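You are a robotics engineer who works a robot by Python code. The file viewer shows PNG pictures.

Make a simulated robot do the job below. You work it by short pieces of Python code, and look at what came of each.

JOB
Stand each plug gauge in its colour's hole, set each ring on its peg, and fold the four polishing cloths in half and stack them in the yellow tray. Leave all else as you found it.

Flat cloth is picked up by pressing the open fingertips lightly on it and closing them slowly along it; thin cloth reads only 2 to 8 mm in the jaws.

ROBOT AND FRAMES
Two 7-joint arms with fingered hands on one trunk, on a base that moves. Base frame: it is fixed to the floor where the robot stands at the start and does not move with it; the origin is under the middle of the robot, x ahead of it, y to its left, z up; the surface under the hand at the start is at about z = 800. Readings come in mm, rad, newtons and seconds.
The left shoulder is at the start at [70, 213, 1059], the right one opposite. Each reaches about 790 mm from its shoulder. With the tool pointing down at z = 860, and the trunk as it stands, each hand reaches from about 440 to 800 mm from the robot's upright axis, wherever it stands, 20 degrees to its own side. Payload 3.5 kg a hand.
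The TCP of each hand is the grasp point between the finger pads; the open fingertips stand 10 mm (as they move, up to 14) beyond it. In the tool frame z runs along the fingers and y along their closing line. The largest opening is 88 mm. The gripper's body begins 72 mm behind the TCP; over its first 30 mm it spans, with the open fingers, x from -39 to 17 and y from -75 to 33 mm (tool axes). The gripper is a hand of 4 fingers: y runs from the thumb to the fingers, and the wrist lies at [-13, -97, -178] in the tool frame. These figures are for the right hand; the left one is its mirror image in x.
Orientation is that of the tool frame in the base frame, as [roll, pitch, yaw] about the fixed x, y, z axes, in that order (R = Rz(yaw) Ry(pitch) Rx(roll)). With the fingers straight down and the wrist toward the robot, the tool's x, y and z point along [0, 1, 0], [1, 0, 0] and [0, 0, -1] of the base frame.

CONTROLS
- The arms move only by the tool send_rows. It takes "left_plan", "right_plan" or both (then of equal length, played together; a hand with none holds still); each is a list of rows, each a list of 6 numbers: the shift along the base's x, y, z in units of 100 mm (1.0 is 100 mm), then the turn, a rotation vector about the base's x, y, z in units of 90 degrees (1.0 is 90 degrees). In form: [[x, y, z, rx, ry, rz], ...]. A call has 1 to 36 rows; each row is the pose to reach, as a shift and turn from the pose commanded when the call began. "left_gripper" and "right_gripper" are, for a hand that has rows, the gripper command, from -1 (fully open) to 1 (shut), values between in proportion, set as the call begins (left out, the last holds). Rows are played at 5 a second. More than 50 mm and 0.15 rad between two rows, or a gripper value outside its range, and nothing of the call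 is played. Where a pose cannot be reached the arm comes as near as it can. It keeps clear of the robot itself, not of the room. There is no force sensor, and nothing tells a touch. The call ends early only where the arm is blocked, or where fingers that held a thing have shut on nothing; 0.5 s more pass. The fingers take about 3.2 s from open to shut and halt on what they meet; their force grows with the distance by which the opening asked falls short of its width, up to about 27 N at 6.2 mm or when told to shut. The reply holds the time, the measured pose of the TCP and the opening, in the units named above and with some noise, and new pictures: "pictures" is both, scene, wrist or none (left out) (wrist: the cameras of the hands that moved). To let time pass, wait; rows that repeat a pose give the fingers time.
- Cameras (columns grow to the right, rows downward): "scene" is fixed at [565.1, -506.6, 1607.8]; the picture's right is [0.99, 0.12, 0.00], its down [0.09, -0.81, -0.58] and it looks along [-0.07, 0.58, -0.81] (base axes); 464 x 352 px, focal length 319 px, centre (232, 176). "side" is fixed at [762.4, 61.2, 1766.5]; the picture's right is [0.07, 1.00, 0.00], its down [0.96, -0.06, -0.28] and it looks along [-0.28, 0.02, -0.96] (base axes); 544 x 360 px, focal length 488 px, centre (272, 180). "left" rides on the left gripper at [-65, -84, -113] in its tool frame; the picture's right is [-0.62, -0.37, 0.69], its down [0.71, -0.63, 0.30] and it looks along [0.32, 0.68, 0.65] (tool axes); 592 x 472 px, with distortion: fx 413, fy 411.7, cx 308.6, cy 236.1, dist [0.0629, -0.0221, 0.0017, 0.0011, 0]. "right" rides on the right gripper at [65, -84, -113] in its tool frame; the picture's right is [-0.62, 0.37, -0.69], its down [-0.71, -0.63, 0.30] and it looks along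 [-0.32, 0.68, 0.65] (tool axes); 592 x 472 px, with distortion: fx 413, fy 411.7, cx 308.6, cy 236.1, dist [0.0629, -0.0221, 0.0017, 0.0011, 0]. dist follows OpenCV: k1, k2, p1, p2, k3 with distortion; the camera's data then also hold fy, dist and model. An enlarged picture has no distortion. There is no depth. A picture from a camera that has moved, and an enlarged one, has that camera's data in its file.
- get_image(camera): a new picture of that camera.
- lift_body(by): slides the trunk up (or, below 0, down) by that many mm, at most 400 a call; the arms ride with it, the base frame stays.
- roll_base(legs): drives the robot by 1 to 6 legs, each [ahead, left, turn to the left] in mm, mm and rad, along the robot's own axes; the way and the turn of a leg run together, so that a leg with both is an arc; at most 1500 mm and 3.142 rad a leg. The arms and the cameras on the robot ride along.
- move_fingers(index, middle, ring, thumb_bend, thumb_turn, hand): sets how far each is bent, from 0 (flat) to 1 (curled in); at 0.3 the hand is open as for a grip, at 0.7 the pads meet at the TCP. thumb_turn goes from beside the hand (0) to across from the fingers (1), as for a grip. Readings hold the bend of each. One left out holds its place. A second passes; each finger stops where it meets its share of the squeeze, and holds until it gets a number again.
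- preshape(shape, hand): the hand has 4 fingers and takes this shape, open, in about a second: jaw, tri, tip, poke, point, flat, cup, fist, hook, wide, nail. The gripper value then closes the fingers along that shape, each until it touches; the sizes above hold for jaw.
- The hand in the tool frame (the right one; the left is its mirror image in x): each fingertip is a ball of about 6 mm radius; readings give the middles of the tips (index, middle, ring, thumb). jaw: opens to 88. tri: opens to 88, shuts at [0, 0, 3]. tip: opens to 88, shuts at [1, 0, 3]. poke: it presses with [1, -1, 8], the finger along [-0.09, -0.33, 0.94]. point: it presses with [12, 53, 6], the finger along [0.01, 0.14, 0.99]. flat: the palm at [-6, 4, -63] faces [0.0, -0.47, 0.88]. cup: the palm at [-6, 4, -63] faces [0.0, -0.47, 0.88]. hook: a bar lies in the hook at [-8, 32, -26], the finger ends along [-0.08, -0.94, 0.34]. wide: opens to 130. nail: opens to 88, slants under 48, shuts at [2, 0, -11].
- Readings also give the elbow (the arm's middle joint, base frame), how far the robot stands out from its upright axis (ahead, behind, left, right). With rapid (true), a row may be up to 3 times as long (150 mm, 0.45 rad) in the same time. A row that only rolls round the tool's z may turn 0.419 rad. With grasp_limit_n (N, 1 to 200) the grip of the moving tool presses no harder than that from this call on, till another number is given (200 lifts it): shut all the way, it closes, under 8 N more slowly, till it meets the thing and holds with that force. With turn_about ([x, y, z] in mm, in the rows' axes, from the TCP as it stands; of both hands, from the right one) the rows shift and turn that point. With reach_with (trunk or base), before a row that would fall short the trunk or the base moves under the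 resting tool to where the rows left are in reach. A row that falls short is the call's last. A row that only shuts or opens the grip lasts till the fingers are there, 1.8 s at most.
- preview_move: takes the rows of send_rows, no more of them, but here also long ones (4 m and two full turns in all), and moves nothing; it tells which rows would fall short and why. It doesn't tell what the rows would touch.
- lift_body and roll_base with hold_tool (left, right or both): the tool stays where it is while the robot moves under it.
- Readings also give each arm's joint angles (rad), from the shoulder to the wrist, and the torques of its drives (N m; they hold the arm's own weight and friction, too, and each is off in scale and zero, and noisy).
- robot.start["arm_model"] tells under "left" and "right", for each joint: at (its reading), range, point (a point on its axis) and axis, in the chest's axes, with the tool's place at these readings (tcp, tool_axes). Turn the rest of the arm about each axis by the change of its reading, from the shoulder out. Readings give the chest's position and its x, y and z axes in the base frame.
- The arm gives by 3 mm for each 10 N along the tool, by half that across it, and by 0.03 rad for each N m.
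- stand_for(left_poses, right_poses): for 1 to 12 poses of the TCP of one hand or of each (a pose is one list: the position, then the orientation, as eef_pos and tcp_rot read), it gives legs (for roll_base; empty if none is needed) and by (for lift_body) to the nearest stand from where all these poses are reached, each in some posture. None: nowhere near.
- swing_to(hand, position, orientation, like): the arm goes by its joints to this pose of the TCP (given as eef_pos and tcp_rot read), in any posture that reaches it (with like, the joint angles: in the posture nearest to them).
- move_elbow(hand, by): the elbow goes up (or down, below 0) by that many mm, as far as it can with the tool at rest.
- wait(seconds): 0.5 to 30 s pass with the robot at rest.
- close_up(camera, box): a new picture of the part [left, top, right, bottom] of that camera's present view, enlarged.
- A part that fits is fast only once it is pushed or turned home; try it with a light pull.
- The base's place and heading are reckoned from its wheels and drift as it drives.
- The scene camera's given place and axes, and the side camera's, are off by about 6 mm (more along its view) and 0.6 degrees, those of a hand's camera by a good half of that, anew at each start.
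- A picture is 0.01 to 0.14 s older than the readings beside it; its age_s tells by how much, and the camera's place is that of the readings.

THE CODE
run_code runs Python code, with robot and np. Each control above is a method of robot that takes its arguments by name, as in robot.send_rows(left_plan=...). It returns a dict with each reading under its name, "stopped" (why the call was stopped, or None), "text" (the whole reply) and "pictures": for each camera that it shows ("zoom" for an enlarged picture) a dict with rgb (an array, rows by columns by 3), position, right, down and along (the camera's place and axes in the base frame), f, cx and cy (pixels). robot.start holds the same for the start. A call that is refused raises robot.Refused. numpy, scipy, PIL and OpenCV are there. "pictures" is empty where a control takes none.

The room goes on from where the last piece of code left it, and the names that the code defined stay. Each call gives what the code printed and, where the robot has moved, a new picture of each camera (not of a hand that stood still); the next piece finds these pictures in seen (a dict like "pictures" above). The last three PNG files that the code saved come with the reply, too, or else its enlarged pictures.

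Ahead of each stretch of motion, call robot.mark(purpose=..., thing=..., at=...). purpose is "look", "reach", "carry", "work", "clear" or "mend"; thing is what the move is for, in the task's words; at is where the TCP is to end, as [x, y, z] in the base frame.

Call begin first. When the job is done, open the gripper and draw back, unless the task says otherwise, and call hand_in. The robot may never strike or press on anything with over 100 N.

Request:
begin()

```text
The code runs in /workdir/runs/start0.
time: 0.0
left_eef_pos: [435.3, 271.6, 1029.9]
left_tcp_rot: [-3.133, 0.002, 1.569]
left_grip_width: 87.6
left_shape: jaw
left_bend: [0.3, 0.3, 0.3, 0.3, 0.97]
left_fingertips: [[-5.1, 49.9, 2.1], [9.5, 49.7, 2.2], [23.0, 49.7, 0.2], [-0.2, -49.7, 1.2]]
left_joint angles: [2.964, -0.358, -0.703, 2.197, -0.752, -0.288, -0.075]
left_joint torques: [7.14, 0.37, -2.35, -4.77, -0.16, 0.44, 0.02]
left_elbow: [141.9, 126.8, 1334.1]
right_eef_pos: [455.4, -108.7, 992.1]
right_tcp_rot: [-3.133, 0.002, 1.568]
right_grip_width: 87.6
right_shape: jaw
right_bend: [0.3, 0.3, 0.3, 0.3, 0.97]
right_fingertips: [[4.3, 49.6, 2.1], [-8.5, 49.7, 2.8], [-22.2, 50.3, 0.5], [-0.4, -50.3, 1.3]]
right_joint angles: [2.644, 0.422, 0.97, 2.15, 1.023, -0.117, 0.072]
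right_joint torques: [9.69, -0.1, 3.94, -4.34, 0.1, 0.37, 0.13]
right_elbow: [217.0, -311.9, 1297.0]
trunk travel left (down, up): [-622.0, 218.0]
robot x, y, heading: [-4.0, -0.8, -0.003]
stands out: [520.0, 260.0, 330.0, 380.0]
chest position: [2.4, 0.0, 1059.1]
chest axes: [[1.0, 0.0, -0.0023], [0.0, 1.0, 0.0001], [0.0023, -0.0001, 1.0]]
at 0 s; pictures: scene, right, left, side
```

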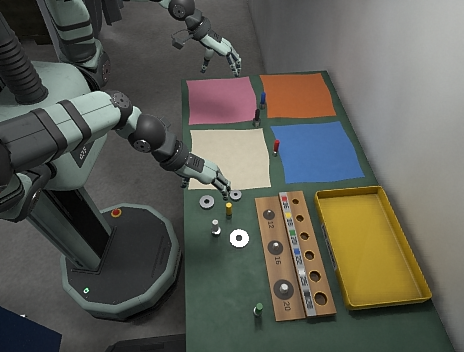

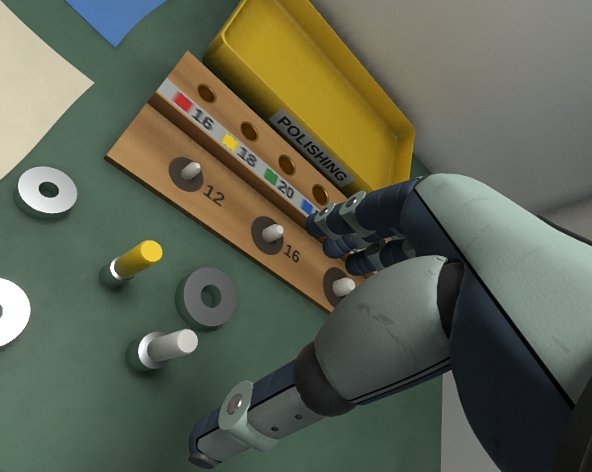

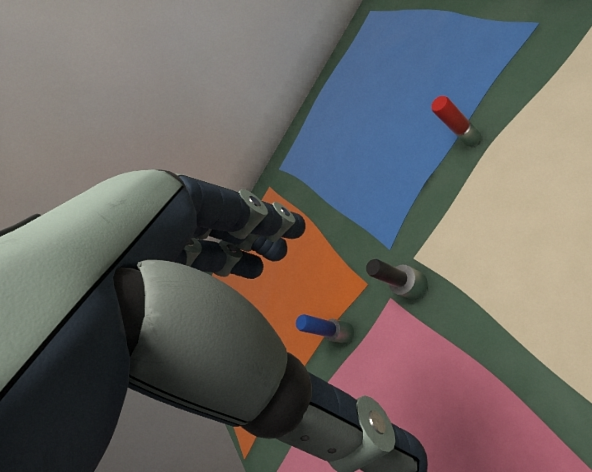

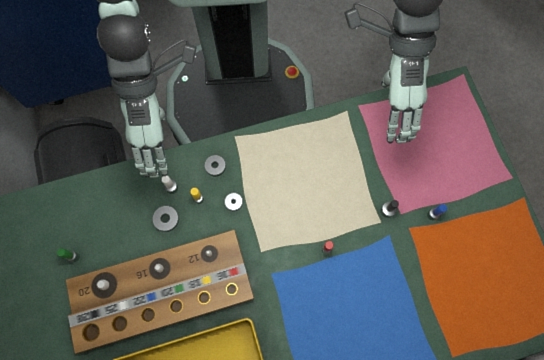

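```python
import numpy as np, cv2, json
from PIL import Image
print(robot.start.keys())
for k,v in robot.start['pictures'].items():
    print(k,{a:(b if a!='rgb' else b.shape) for a,b in v.items()})
print(robot.start['arm_model'])
def save(p,name,scale=1):
    im=Image.fromarray(np.asarray(p['rgb'] if isinstance(p,dict) else p).astype(np.uint8))
    if scale!=1: im=im.resize((int(im.width*scale),int(im.height*scale)),Image.LANCZOS)
    im.save(name)
Z={}
def zoom(cam,box,name):
    r=robot.close_up(camera=cam,box=box)
    p=r['pictures']['zoom']; Z[name]=p; save(p,name+'.png'); print(name,{a:(b if a!='rgb' else b.shape) for a,b in p.items()}); return p
zoom('side',[40,140,280,360],'s1')
zoom('scene',[180,170,340,330],'c1')
zoom('scene',[170,50,380,200],'c2')
```

```text
dict_keys(['stopped', 'text', 'time', 'left_eef_pos', 'left_tcp_rot', 'left_grip_width', 'left_shape', 'left_bend', 'left_fingertips', 'left_joint angles', 'left_joint torques', 'left_elbow', 'right_eef_pos', 'right_tcp_rot', 'right_grip_width', 'right_shape', 'right_bend', 'right_fingertips', 'right_joint angles', 'right_joint torques', 'right_elbow', 'trunk travel left (down, up)', 'robot x, y, heading', 'stands out', 'chest position', 'chest axes', 'pictures', 'arm_model'])
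scene {'position': array([ 565.1, -506.6, 1607.8]), 'right': array([0.9934, 0.1151, 0.    ]), 'down': array([ 0.0935, -0.807 , -0.5831]), 'along': array([-0.0671,  0.5793, -0.8124]), 'f': 319.4, 'cx': 232.0, 'cy': 176.0, 'age_s': 0.027, 'rgb': (352, 464, 3)}
right {'position': array([ 372.7,  -42.8, 1105.6]), 'right': array([ 0.3716, -0.6188,  0.6921]), 'down': array([-0.6343, -0.7136, -0.2975]), 'along': array([ 0.6779, -0.3285, -0.6577]), 'f': 413.0, 'cx': 308.6, 'cy': 236.1, 'fy': 411.7, 'dist': array([ 0.0629, -0.0221,  0.0017,  0.0011,  0.    ]), 'model': 'radial', 'age_s': 0.038, 'rgb': (472, 592, 3)}
left {'position': array([ 352. ,  206.4, 1142.9]), 'right': array([-0.3746, -0.6219, -0.6877]), 'down': array([-0.6315,  0.7142, -0.302 ]), 'along': array([ 0.6789,  0.3212, -0.6602]), 'f': 413.0, 'cx': 308.6, 'cy': 236.1, 'fy': 411.7, 'dist': array([ 0.0629, -0.0221,  0.0017,  0.0011,  0.    ]), 'model': 'radial', 'age_s': 0.037, 'rgb': (472, 592, 3)}
side {'position': array([ 762.4,   61.2, 1766.5]), 'right': array([0.0662, 0.9978, 0.    ]), 'down': array([ 0.9566, -0.0635, -0.2845]), 'along': array([-0.2839,  0.0188, -0.9587]), 'f': 487.8, 'cx': 272.0, 'cy': 180.0, 'age_s': 0.027, 'rgb': (360, 544, 3)}
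{'left': {'at': [2.96392, -0.35692, -0.7025, 2.19737, -0.75241, -0.2878, -0.07487], 'range': [[-1.15192, 2.96706], [-0.40143, 2.56563], [-2.56563, 2.56563], [0.03491, 2.51327], [-1.46608, 1.46608], [-2.00713, 2.00713], [-3.00197, 3.00197]], 'point': [[67.5, 145.5, 0.3], [67.5, 213.0, 0.3], [82.0, 182.0, 82.0], [138.6, 127.4, 275.1], [276.6, 283.6, 194.4], [334.5, 284.9, 151.1], [367.4, 284.8, 107.1]], 'axis': [[0.0, -1.0, 0.0001], [-0.9847, 0.0, 0.1744], [-0.1634, 0.3493, -0.9226], [-0.5898, 0.7151, 0.3752], [0.5961, 0.072, 0.7997], [0.0583, -0.9972, 0.0464], [-0.5987, 0.0023, 0.801]], 'slides': [False, False, False, False, False, False, False], 'tcp': [430.7, 271.9, -27.1], 'tool_axes': [[0.0016, 1.0, -0.0017], [1.0, -0.0016, -0.0039], [-0.0039, -0.0017, -1.0]]}, 'right': {'at': [2.6447, 0.42254, 0.9697, 2.15112, 1.02241, -0.11781, 0.07121], 'range': [[-1.15192, 2.96706], [-0.40143, 2.56563], [-2.56563, 2.56563], [0.03491, 2.51327], [-1.46608, 1.46608], [-2.00713, 2.00713], [-3.00197, 3.00197]], 'point': [[67.5, -145.3, 0.3], [67.5, -212.8, 0.3], [105.9, -249.1, 71.4], [214.3, -312.1, 238.1], [304.6, -120.8, 165.8], [354.4, -120.5, 113.4], [387.4, -120.6, 69.4]], 'axis': [[0.0, -1.0, 0.0001], [0.8802, 0.0, -0.4747], [0.4329, -0.4101, 0.8028], [-0.6158, 0.5158, 0.5956], [-0.723, -0.0695, -0.6874], [0.0538, -0.9976, 0.0442], [0.5991, -0.0032, -0.8007]], 'slides': [False, False, False, False, False, False, False], 'tcp': [450.7, -108.4, -64.8], 'tool_axes': [[0.0031, 1.0, -0.0016], [1.0, -0.0031, -0.0034], [-0.0034, -0.0016, -1.0]]}}
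s1 {'position': array([ 762.4,   61.2, 1766.5]), 'right': array([0.0662, 0.9978, 0.    ]), 'down': array([ 0.9566, -0.0635, -0.2845]), 'along': array([-0.2839,  0.0188, -0.9587]), 'f': 798.1, 'cx': 445.1, 'cy': 65.5, 'age_s': 0.027, 'rgb': (360, 544, 3)}
c1 {'position': array([ 565.1, -506.6, 1607.8]), 'right': array([0.9934, 0.1151, 0.    ]), 'down': array([ 0.0935, -0.807 , -0.5831]), 'along': array([-0.0671,  0.5793, -0.8124]), 'f': 702.6, 'cx': 170.4, 'cy': 13.2, 'age_s': 0.027, 'rgb': (352, 464, 3)}
c2 {'position': array([ 565.1, -506.6, 1607.8]), 'right': array([0.9934, 0.1151, 0.    ]), 'down': array([ 0.0935, -0.807 , -0.5831]), 'along': array([-0.0671,  0.5793, -0.8124]), 'f': 705.6, 'cx': 137.0, 'cy': 288.7, 'age_s': 0.027, 'rgb': (352, 464, 3)}
at 0 s; pictures: s1.png, c1.png, c2.png
```

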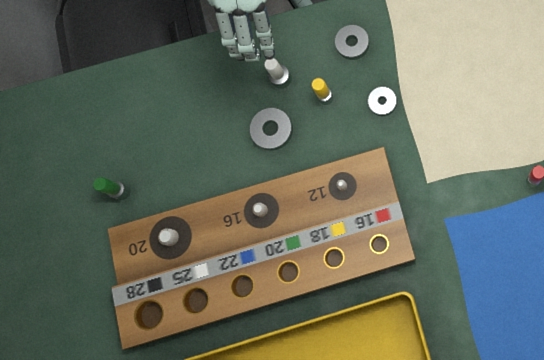

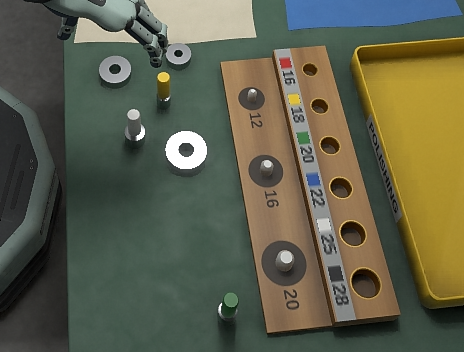

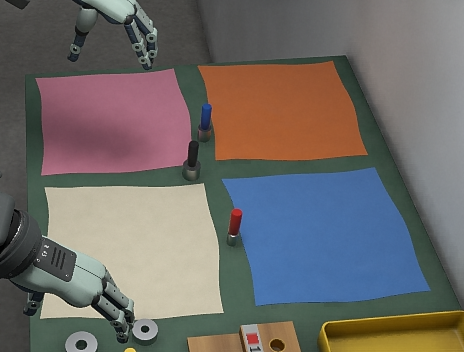

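```python
def zoom(cam,box,name,scale=2):
    r=robot.close_up(camera=cam,box=box)
    p=r['pictures']['zoom']; Z[name]=p; save(p,name+'.png',scale); print(name,p['f'],p['cx'],p['cy'],p['rgb'].shape); return p
zoom('side',[140,150,256,236],'s2')
zoom('scene',[190,178,270,258],'c3')
zoom('right',[0,130,280,400],'r1')
```

```text
s2 2041.8 581.8 125.6 (360, 544, 3)
c3 1405.1 240.8 -8.8 (352, 464, 3)
r1 731.8 535.8 188.0 (476, 592, 3)
at 0 s; pictures: s2.png, c3.png, r1.png
```

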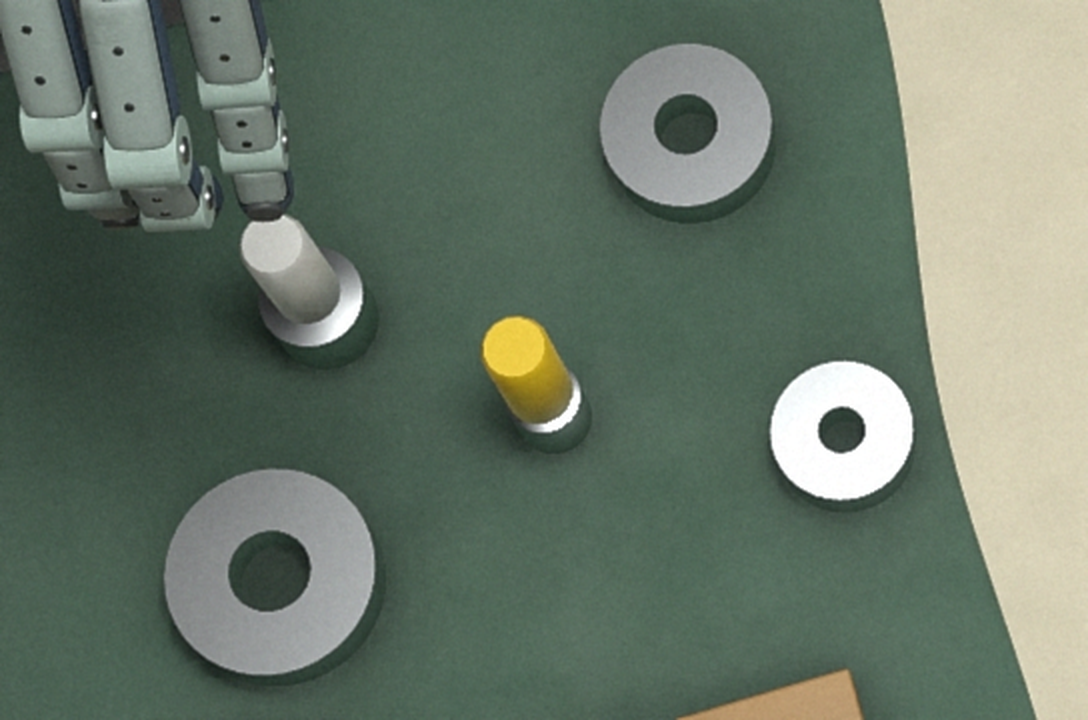

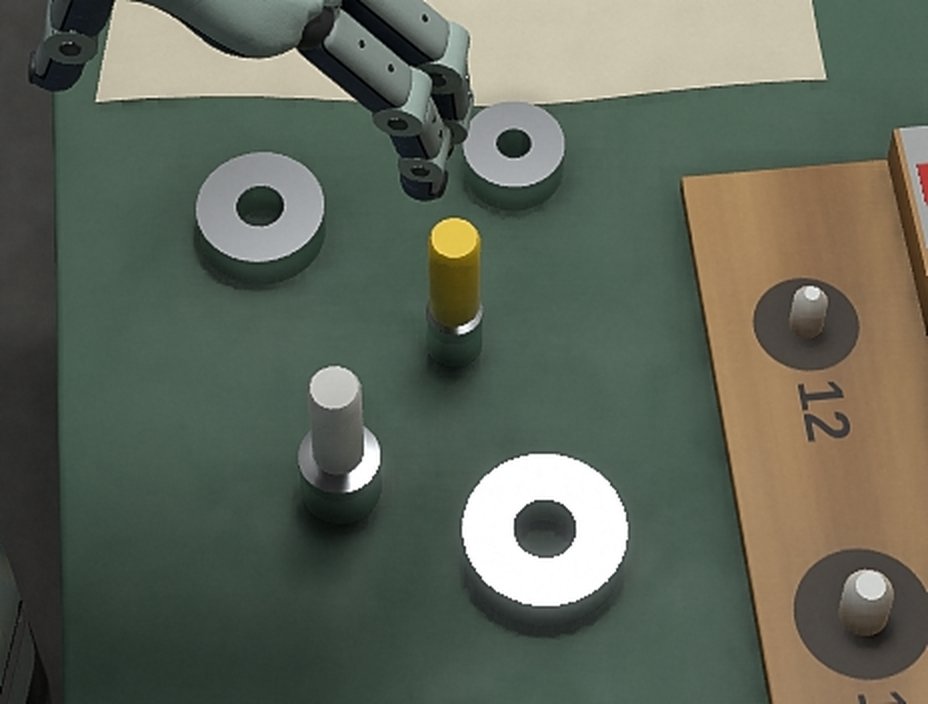

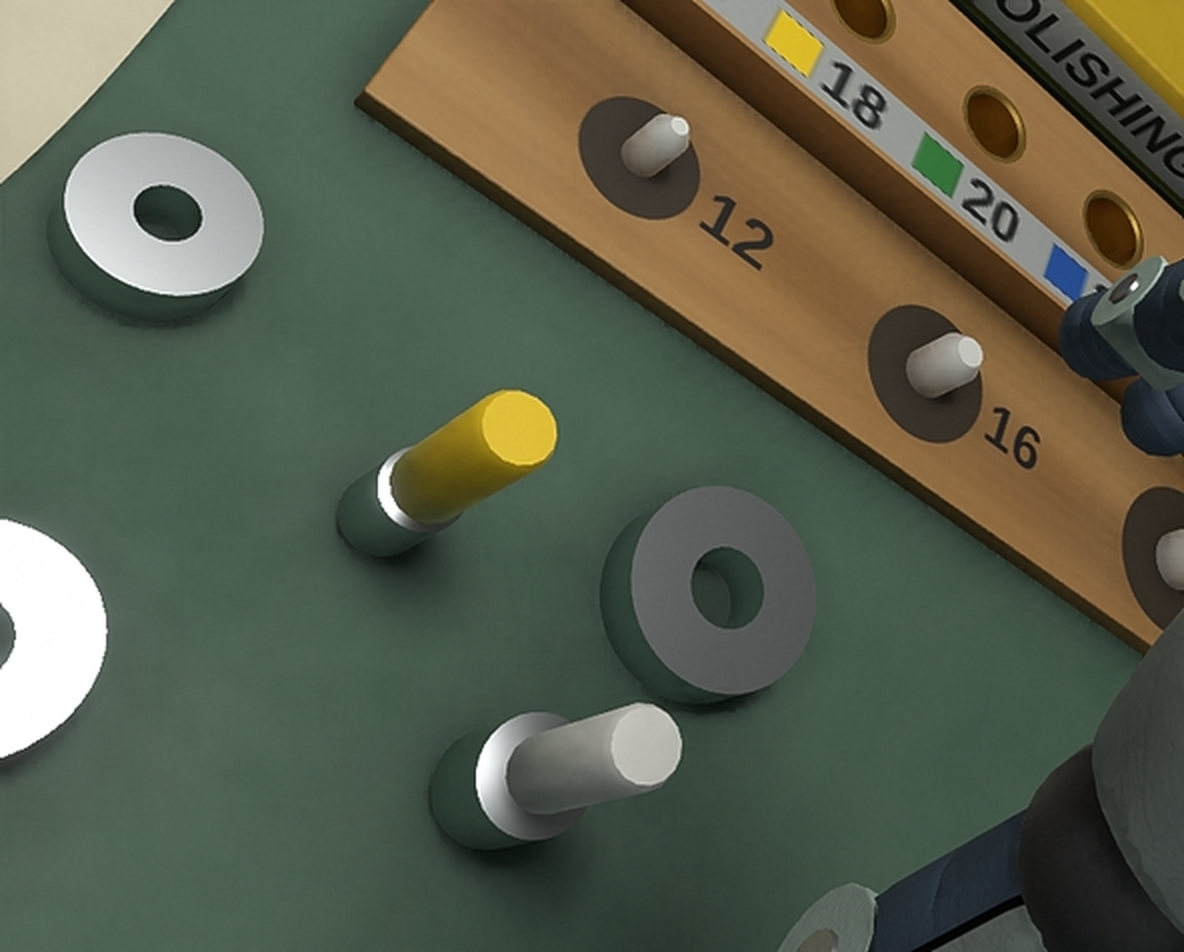

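```python
zoom('side',[60,220,260,356],'s3')
zoom('scene',[240,185,345,325],'c4')
zoom('right',[100,40,400,330],'r2')
```

```text
s3 1291.1 568.5 -105.9 (360, 544, 3)
c4 802.9 79.9 -22.6 (352, 464, 3)
r2 682.2 390.8 321.3 (476, 592, 3)
at 0 s; pictures: s3.png, c4.png, r2.png
```

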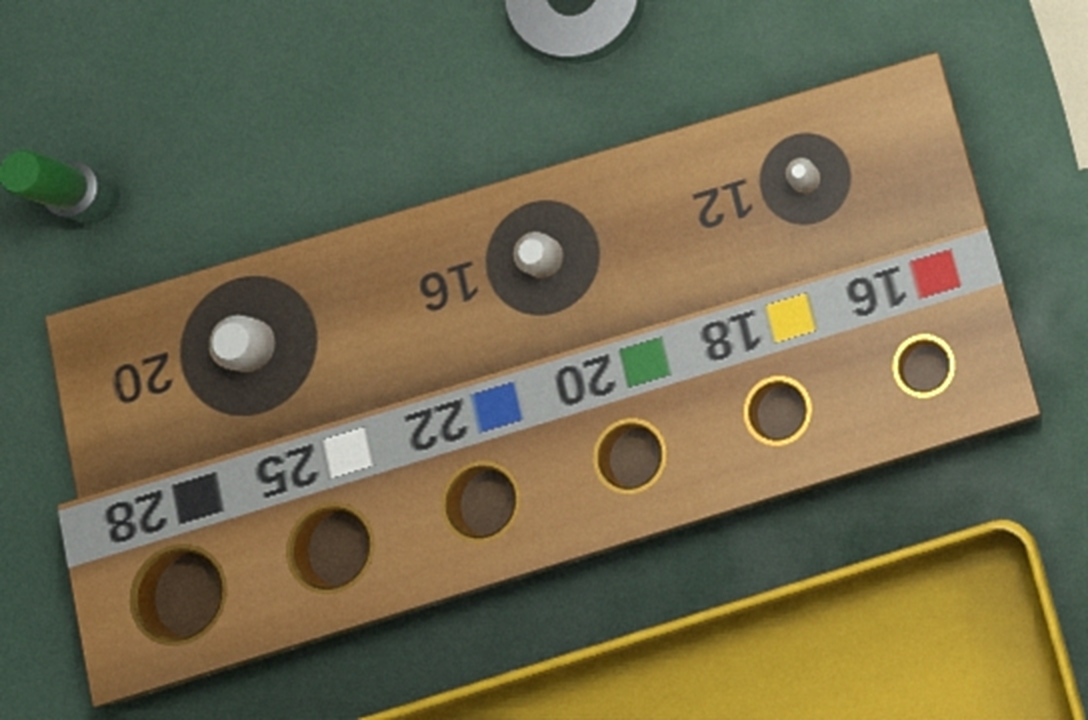

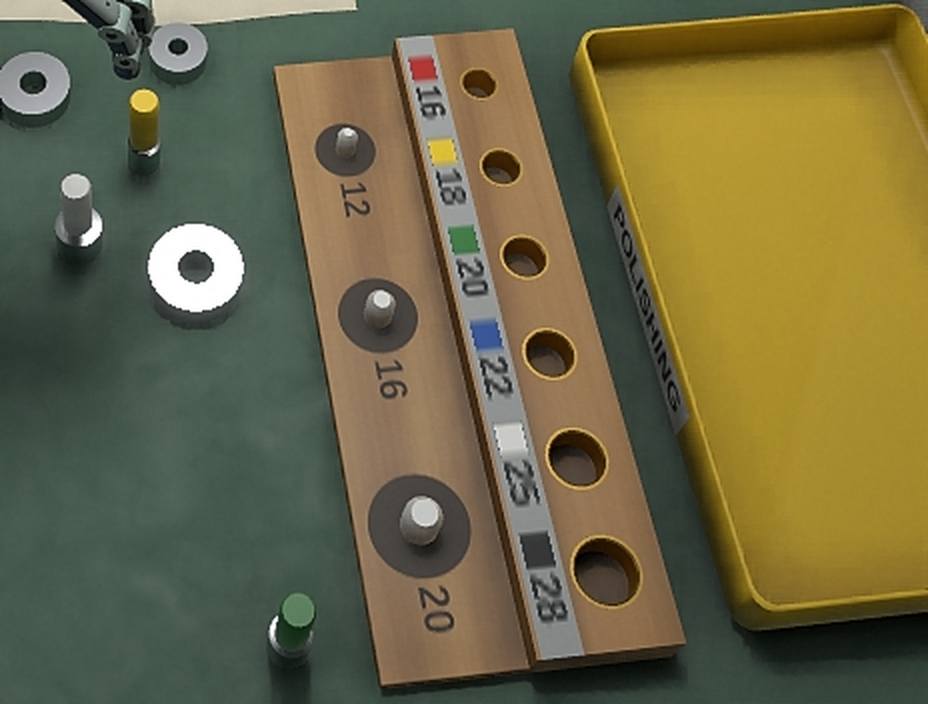

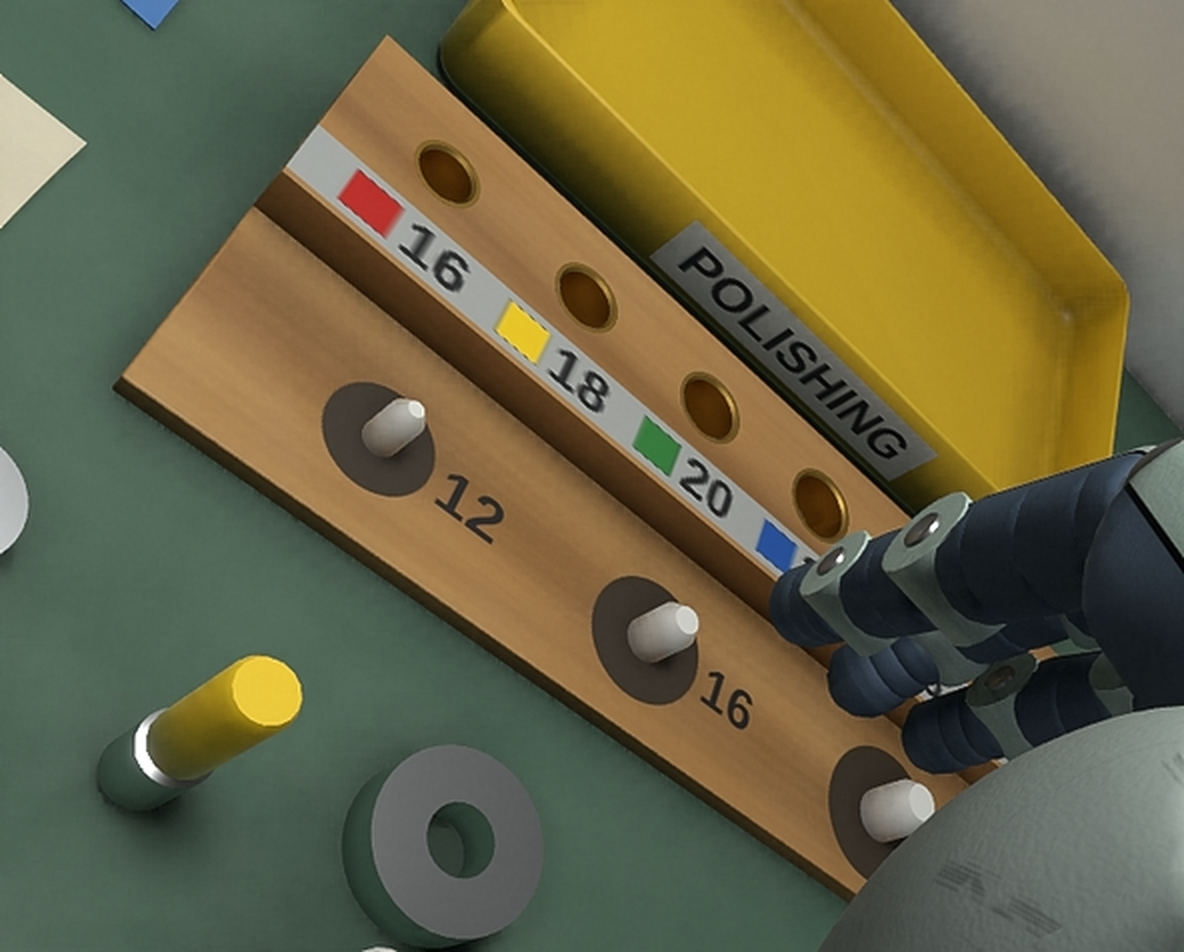

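```python
zoom('side',[310,180,460,270],'s4')
zoom('scene',[225,85,315,165],'c5')
zoom('left',[270,80,520,370],'l1')
```

```text
s4 1768.9 -137.8 16.8 (360, 544, 3)
c5 1405.1 64.8 400.4 (352, 464, 3)
l1 681.0 156.2 256.4 (476, 592, 3)
at 0 s; pictures: s4.png, c5.png, l1.png
```

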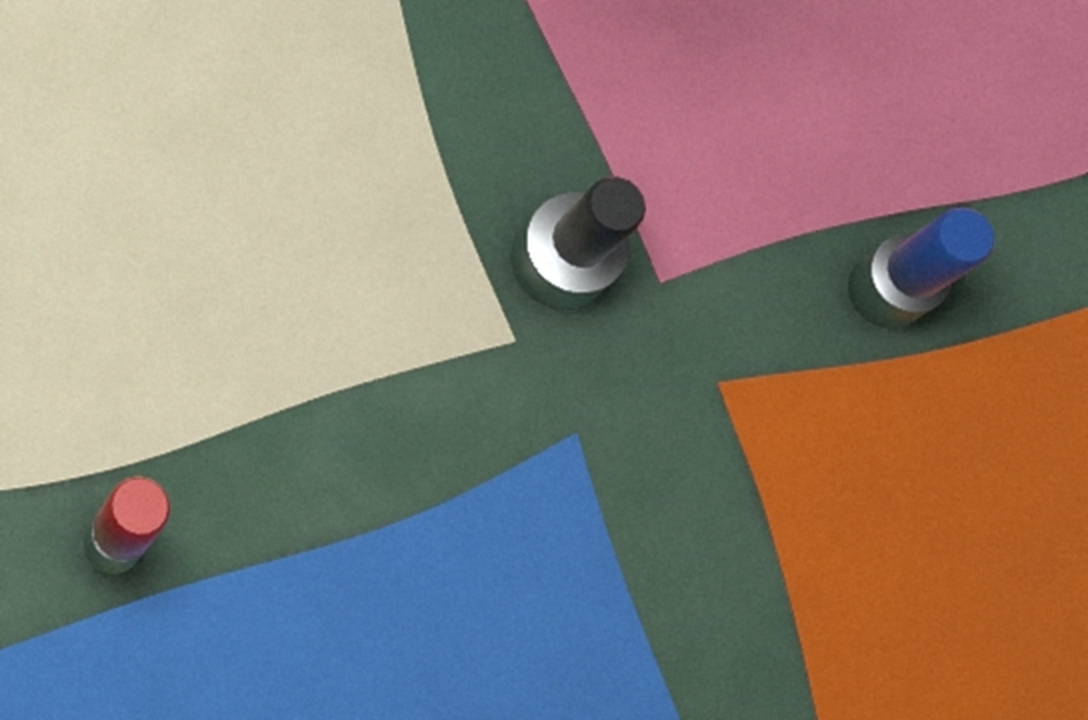

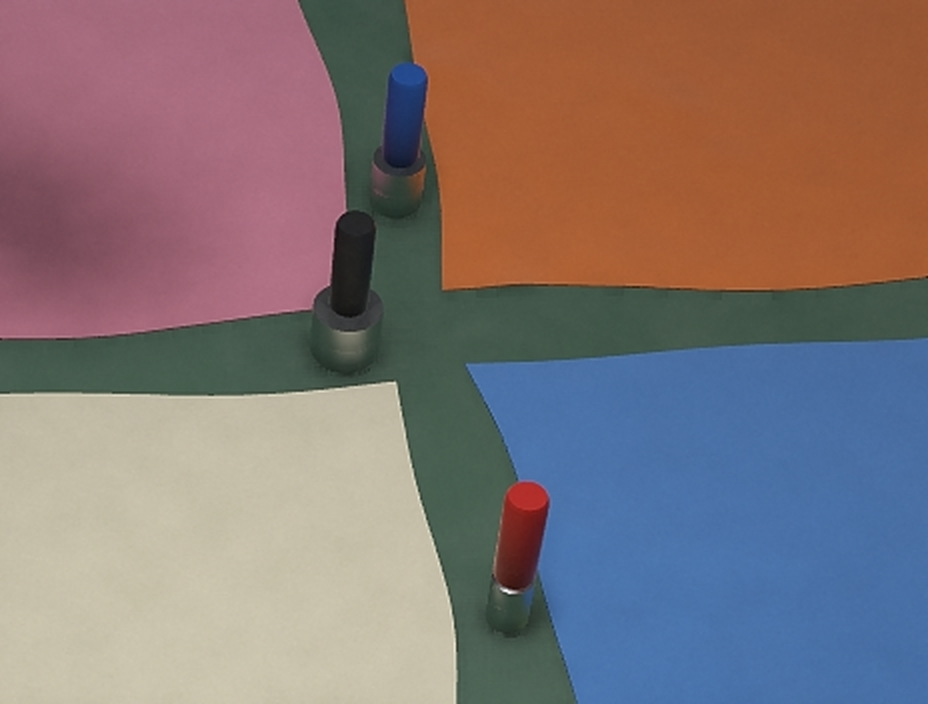

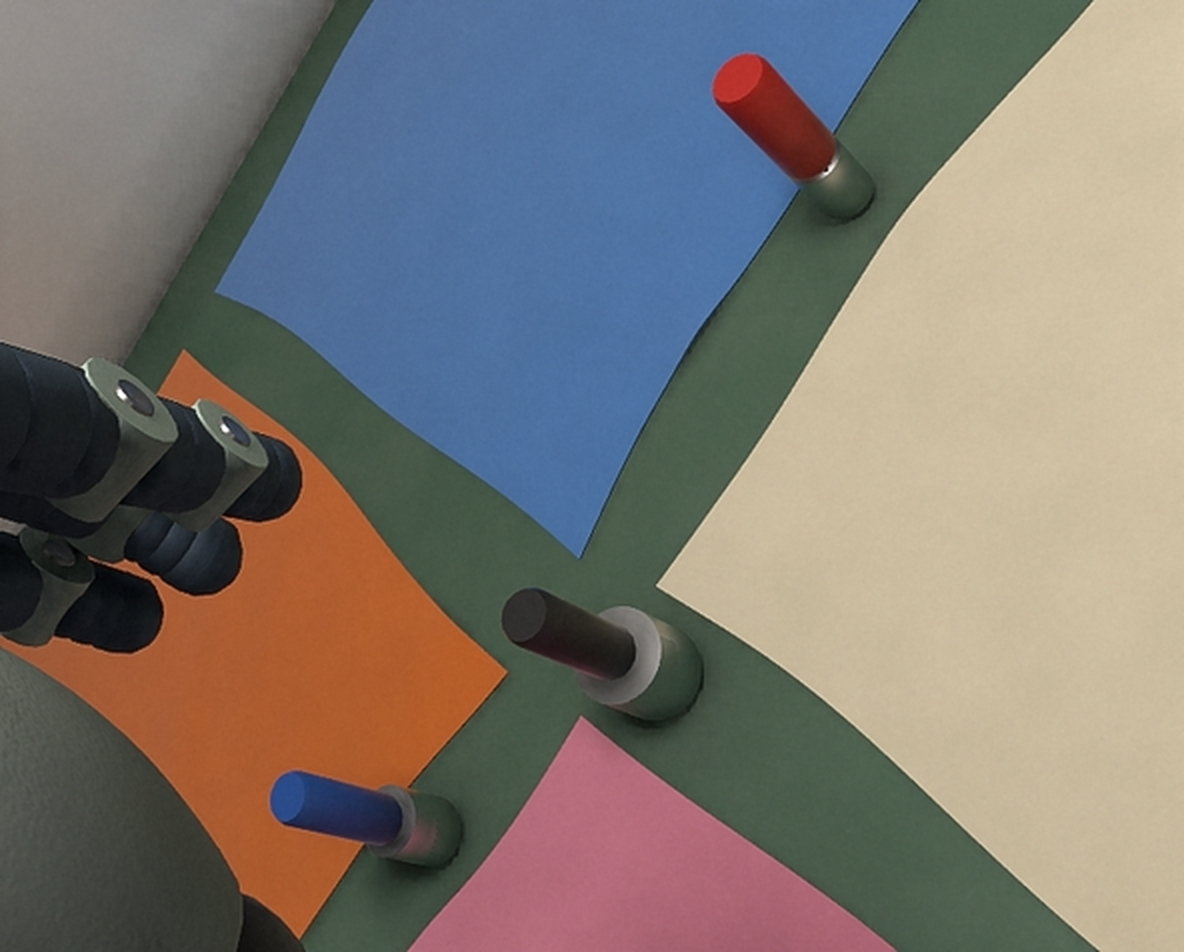

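```python
zoom('side',[220,50,544,360],'s5')
zoom('scene',[180,60,380,200],'c6')
zoom('scene',[290,170,450,325],'c7')
```

```text
s5 566.4 228.1 151.0 (360, 544, 3)
c6 740.9 120.6 282.7 (352, 464, 3)
c7 725.2 -62.9 13.6 (352, 464, 3)
at 0 s; pictures: s5.png, c6.png, c7.png
```

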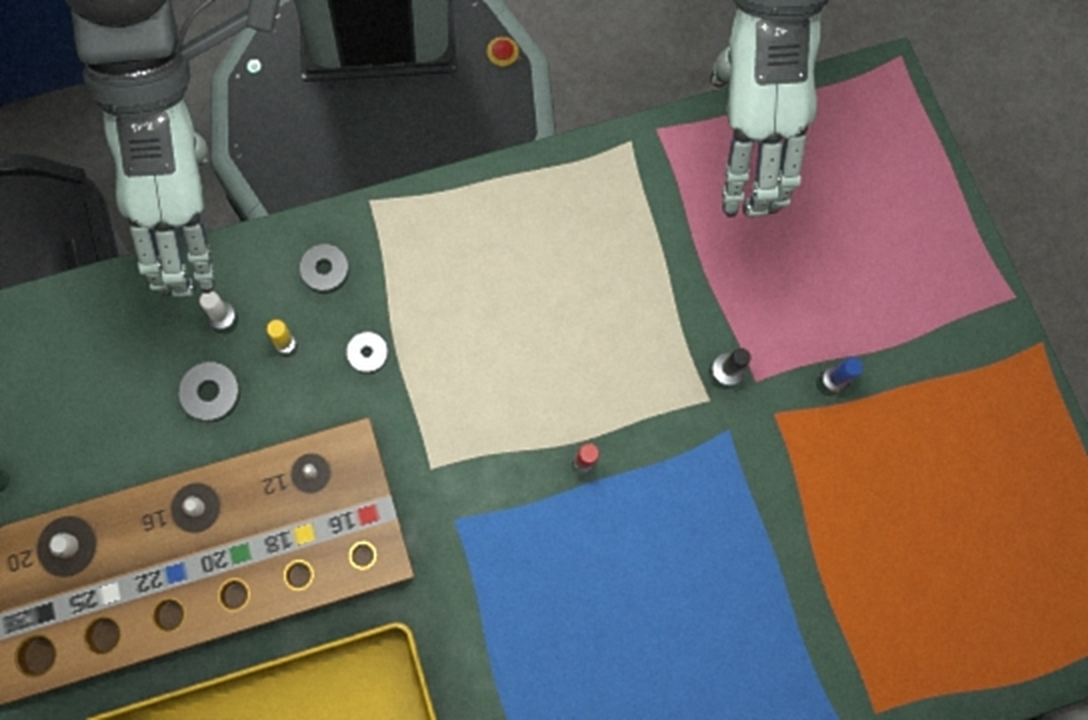

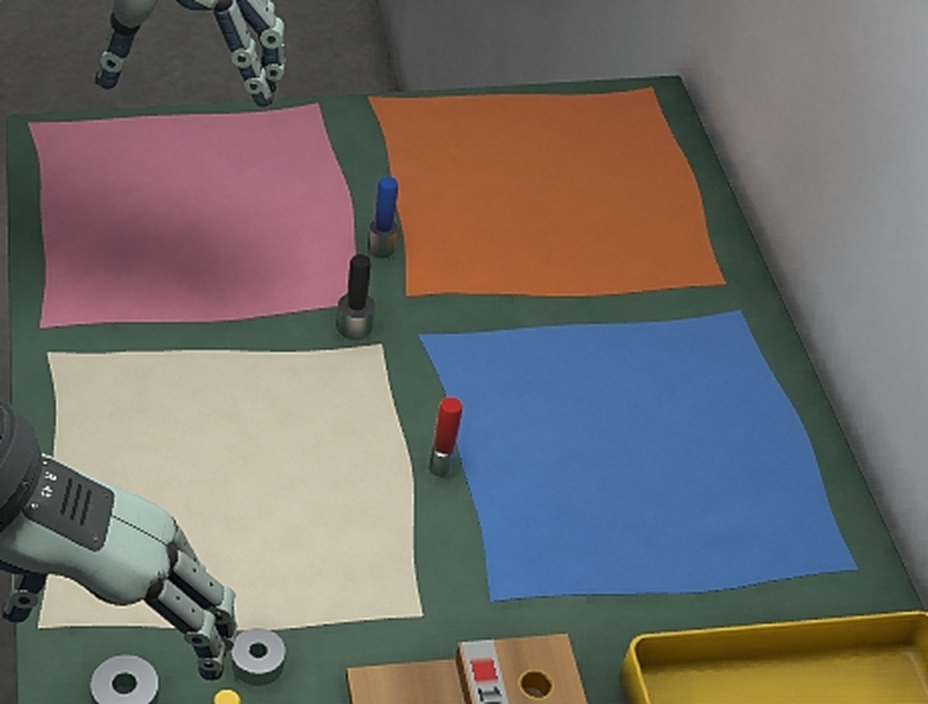

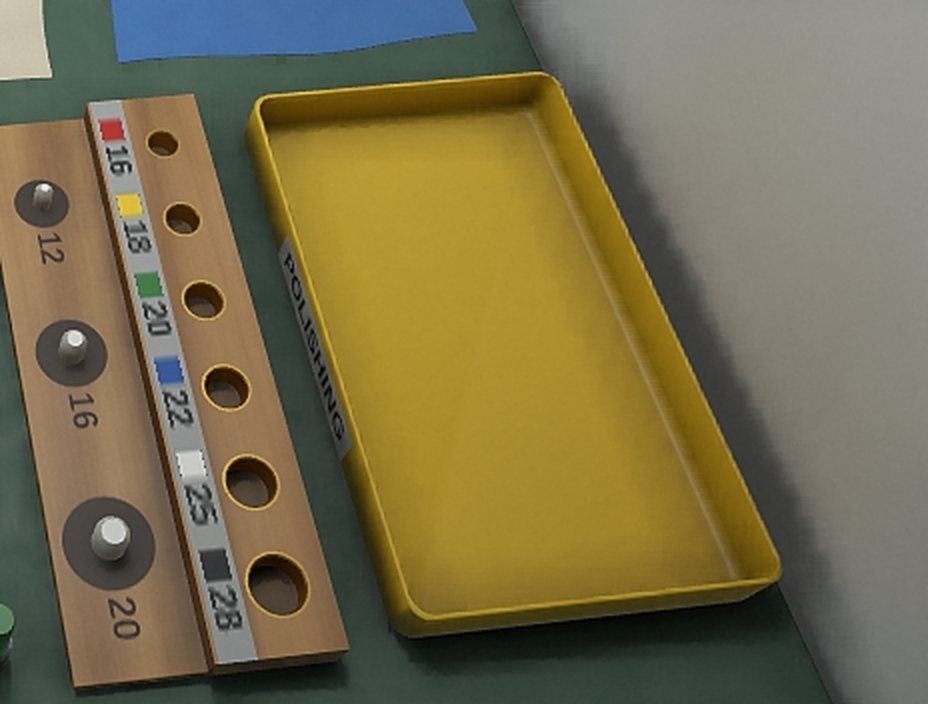

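```python
from scipy.optimize import least_squares
from scipy.spatial.transform import Rotation as Rot
np.set_printoptions(precision=1,suppress=True,linewidth=160)
OBS={
's2':dict(ring16=(686,124),ring12=(841.5,430),ring20=(270,571),g_yellow=(513.5,346),g_white=(271.5,243),b_nl=(849,670)),
'c3':dict(ring16=(260,206),ring12=(514,144),ring20=(545,529),g_yellow=(455,238),g_white=(335,387),peg12=(812,293),peg16=(871,584),disc12=(806,324),b_nl=(682,178),cream_nr=(97,101),cream_fr=(826,79)),
'r1':dict(ring12=(166,212),ring20=(726,589),g_yellow=(519,428),g_white=(646,745),peg12=(679,128),peg16=(967,352),disc12=(639,157),disc16=(925,374),h_green=(994,124),h_blue=(1113,229),b_nl=(361,92)),
's3':dict(h_red=(924,366),h_yellow=(778,410),h_green=(630,456),h_blue=(481,501),h_white=(329,547),h_black=(178,594),peg12=(798,171),peg16=(532,252),peg20=(229,341),disc12=(805,179),disc16=(543,257),disc20=(249,346),g_green=(20,173),b_nl=(937,53),b_nr=(46,317),b_fl=(1040,413),b_fr=(93,706)),
'c4':dict(h_red=(478,84),h_yellow=(501,167),h_green=(524,257),h_blue=(549,354),h_white=(577,459),h_black=(606,571),peg12=(347,133),peg16=(382,299),peg20=(425,512),disc12=(345,149),disc16=(378,315),disc20=(419,526),g_green=(298,610),b_nl=(274,67),b_fl=(514,29),b_nr=(381,684),b_fr=(685,644)),
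'r2':dict(h_red=(448,174),h_yellow=(586,297),h_green=(710,407),h_blue=(820,505),peg12=(416,410),peg16=(685,620),peg20=(921,801),disc12=(378,439),disc16=(645,640),b_nl=(121,377),b_fl=(388,35),cream_fr=(87,143),blue_nr=(155,30)),
's4':dict(g_red=(141,505),g_black=(618,204),g_blue=(966,235),cream_fl=(515,341),pink_fr=(662,282),orange_nr=(719,382),blue_nl=(578,433)),
'c5':dict(g_red=(527,496),g_black=(356,223),g_blue=(408,75),cream_fl=(397,381),orange_nr=(443,290),blue_nl=(466,364)),
'l1':dict(g_red=(738,78),g_black=(524,615),g_blue=(288,797),cream_fl=(656,586),pink_fr=(582,715),orange_nr=(508,672),blue_nl=(580,558),blue_fl=(214,292),orange_fr=(183,349)),
's5':dict(cream_nr=(370,201),cream_nl=(632,142),cream_fr=(431,468),pink_nr=(657,129),pink_nl=(902,57),pink_fl=(1016,297),orange_nl=(1044,342),orange_fr=(876,712),blue_nr=(456,520)),
'c6':dict(pink_nl=(28,123),pink_fl=(318,103),pink_nr=(41,327),orange_nl=(369,97),orange_fr=(726,284),blue_fl=(740,311),blue_nr=(491,600),cream_nl=(48,352),cream_nr=(39,628),cream_fr=(423,616)),
}
CAM={'s':'side','c':'scene','r':'right','l':'left'}
def camR(p): return np.array([p['right'],p['down'],p['along']]).T
def orth(R):
    u,s,v=np.linalg.svd(R); return u@v
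def cam_corr(p,c):
    R=Rot.from_rotvec(c[3:]).as_matrix()@orth(camR(p)); return np.array(p['position'])+c[:3],R
def proj(p,X,c=np.zeros(6)):
    o,R=cam_corr(p,c); q=(np.asarray(X)-o)@R
    return np.stack([p['cx']+p['f']*q[...,0]/q[...,2],p['cy']+p['f']*q[...,1]/q[...,2]],-1)
def ray(p,uv,c=np.zeros(6)):
    o,R=cam_corr(p,c); d=R@np.array([(uv[0]-p['cx'])/p['f'],(uv[1]-p['cy'])/p['f'],1]); return o,d/np.linalg.norm(d)
def hit(p,uv,z,c=np.zeros(6)):
    o,d=ray(p,uv,c); return o+d*(z-o[2])/d[2]
names=sorted({n for o in OBS.values() for n in o})
X0={}
for im,o in OBS.items():
    for n,uv in o.items(): X0[n]=hit(Z[im],np.array(uv)/2,810)
cams=['side','scene','right','left']
def unpack(x): return {c:x[6*i:6*i+6] for i,c in enumerate(cams)},{n:x[24+3*i:27+3*i] for i,n in enumerate(names)}
def res(x):
    C,P=unpack(x); r=[]
    for im,o in OBS.items():
        for n,uv in o.items(): r+=list((proj(Z[im],P[n],C[CAM[im[0]]])-np.array(uv)/2)/0.6)
    for c in cams:
        s=(5,0.008) if c in('side','scene') else (3.5,0.006)
        r+=list(C[c][:3]/s[0])+list(C[c][3:]/s[1])
    cl=[P[n][2] for n in names if n.split('_')[0] in('cream','pink','blue','orange')]
    r+=list((np.array(cl)-np.mean(cl))/0.7)
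    for grp in (['h_red','h_yellow','h_green','h_blue','h_white','h_black','b_fl','b_fr'],['disc12','disc16','disc20','b_nl','b_nr']):
        cl=[P[n][2] for n in grp]; r+=list((np.array(cl)-np.mean(cl))/0.3)
    return np.array(r)
x0=np.r_[np.zeros(24),np.concatenate([X0[n] for n in names])]
sol=least_squares(res,x0,loss='soft_l1',x_scale='jac')
C,P=unpack(sol.x)
print('rms',np.sqrt(np.mean(res(sol.x)**2)))
for c in cams: print(c,C[c][:3],np.degrees(C[c][3:]).round(2).tolist())
for n in names: print(n,P[n])
```

```text
rms 0.4528093491557545
side [-0.4 -2.1 -0.8] [-0.05, 0.13, -0.12]
scene [-0.6 -4.8 -4.7] [0.56, -0.2, 0.33]
right [-2.7  0.5  9.5] [0.24, 0.14, 0.14]
left [ 4.   2.7 -1.3] [0.06, -0.07, 0.04]
b_fl [709.8  26.9 825.1]
b_fr [ 785.2 -303.4  825.1]
b_nl [574.1  -4.2 806.5]
b_nr [ 649.6 -333.7  806.9]
blue_fl [849.  362.3 800.1]
blue_nl [604.5 304.4 800.1]
blue_nr [664.7  62.9 800.5]
cream_fl [577.7 290.9 800.3]
cream_fr [620.4  46.1 800.6]
cream_nl [329.9 251.3 800.4]
cream_nr [372.5   5.9 800.4]
disc12 [618.3 -55.1 807. ]
disc16 [ 640.6 -152.4  807. ]
disc20 [ 665.1 -259.5  806.9]
g_black [556.  306.4 866.9]
g_blue [570.4 395.7 867. ]
g_green [ 606.2 -321.1  866. ]
g_red [626.1 173.9 866.8]
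g_white [ 477.9 -127.8  867.6]
g_yellow [506.4 -72.9 867.5]
h_black [ 750.3 -275.4  825.1]
h_blue [ 726.3 -170.4  825.2]
h_green [ 714.4 -118.   825.1]
h_red [690.4 -13.2 825.2]
h_white [ 738.3 -223.4  825.1]
h_yellow [702.3 -65.4 825.2]
orange_fr [840.  390.  800.5]
orange_nl [546.5 590.8 800.3]
orange_nr [593.2 345.2 800.5]
peg12 [618.  -55.4 827.2]
peg16 [ 640.6 -152.   826.7]
peg20 [ 665.2 -259.1  827.6]
pink_fl [503.4 575.4 800.5]
pink_fr [563.9 333.5 800.4]
pink_nl [259.5 517.1 800.3]
pink_nr [319.1 276.2 800.5]
ring12 [517.4  -2.5 814.2]
ring16 [437.4 -37.2 814.3]
ring20 [ 542.5 -140.   813.9]
at 0 s; pictures: none, as the robot has not moved
```

```python
zoom('right',[170,70,270,150],'r3')
zoom('right',[90,230,200,380],'r4')
zoom('side',[160,235,252,315],'s6')
for n,uv in dict(t_nl=(256,95),t_fl=(553,70),t_fr=(787,582),t_nr=(413,622)).items():
    print(n,[hit(Z['c7'],np.array(uv)/2,z,C['scene']) for z in (830,840)])
print(hit(Z['s5'],np.array((408,619))/2,830,C['side']),hit(Z['s5'],np.array((408,619))/2,840,C['side']))
ang=np.arctan2(*(P['h_black']-P['h_red'])[:2][::-1])+np.pi/2; print(np.degrees(ang))
U=np.array([np.cos(ang),np.sin(ang),0]);V=np.array([-np.sin(ang),np.cos(ang),0]);ZZ=np.array([0,0,1.])
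def uvz(p): return np.array([p@U,p@V,p[2]])
def xyz(u,v,z): return u*U+v*V+z*ZZ
for n in names: print(n,uvz(P[n]))
for uv in [(8,115),(680,75),(14,700),(925,600)]: print('table',uvz(hit(Z['c6'],np.array(uv)/2,800,C['scene'])))
```

```text
r3 2462.8 820.7 986.8 (476, 592, 3)
r4 1321.4 812.7 19.9 (476, 592, 3)
s6 2194.9 569.0 -247.5 (360, 544, 3)
t_nl [array([748.7,  27.8, 830. ]), array([746.3,  20.9, 840. ])]
t_fl [array([940.7,  71.4, 830. ]), array([935.8,  63.8, 840. ])]
t_fr [array([1011.6, -243.8,  830. ]), array([1005.8, -247.2,  840. ])]
t_nr [array([ 817.2, -287.5,  830. ]), array([ 813.9, -290.4,  840. ])]
[742.7  21.  830. ] [742.9  21.4 840. ]
12.880499412213883
b_fl [ 697.9 -132.   825.1]
b_fr [ 697.8 -470.8  825.1]
b_nl [ 558.7 -132.1  806.5]
b_nr [ 558.9 -470.1  806.9]
blue_fl [908.4 163.9 800.1]
blue_nl [657.2 162.  800.1]
blue_nr [662.  -86.8 800.5]
cream_fl [628.  154.8 800.3]
cream_fr [615.1 -93.4 800.6]
cream_nl [377.6 171.4 800.4]
cream_nr [364.5 -77.3 800.4]
disc12 [ 590.5 -191.5  807. ]
disc16 [ 590.5 -291.4  807. ]
disc20 [ 590.5 -401.2  806.9]
g_black [610.3 174.8 866.9]
g_blue [644.3 258.6 867. ]
g_green [ 519.3 -448.2  866. ]
g_red [649.1  30.  866.8]
g_white [ 437.4 -231.2  867.6]
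g_yellow [ 477.4 -184.   867.5]
h_black [ 670.  -435.8  825.1]
h_blue [ 670.1 -328.   825.2]
h_green [ 670.1 -274.2  825.1]
h_red [ 670.  -166.7  825.2]
h_white [ 669.9 -382.4  825.1]
h_yellow [ 670.  -220.3  825.2]
orange_fr [905.8 193.  800.5]
orange_nl [664.4 454.1 800.3]
orange_nr [655.2 204.3 800.5]
peg12 [ 590.1 -191.8  827.2]
peg16 [ 590.6 -291.   826.7]
peg20 [ 590.7 -400.9  827.6]
pink_fl [619.  448.7 800.5]
pink_fr [624.1 199.4 800.4]
pink_nl [368.2 446.3 800.3]
pink_nr [372.6 198.1 800.5]
ring12 [ 503.8 -117.7  814.2]
ring16 [ 418.1 -133.8  814.3]
ring20 [ 497.6 -257.4  813.9]
table [350.7 459.3 800. ]
table [944.9 458.1 800. ]
table [ 347.8 -130.1  800. ]
table [ 948.6 -113.6  800. ]
at 0 s; pictures: r3.png, r4.png, s6.png
```

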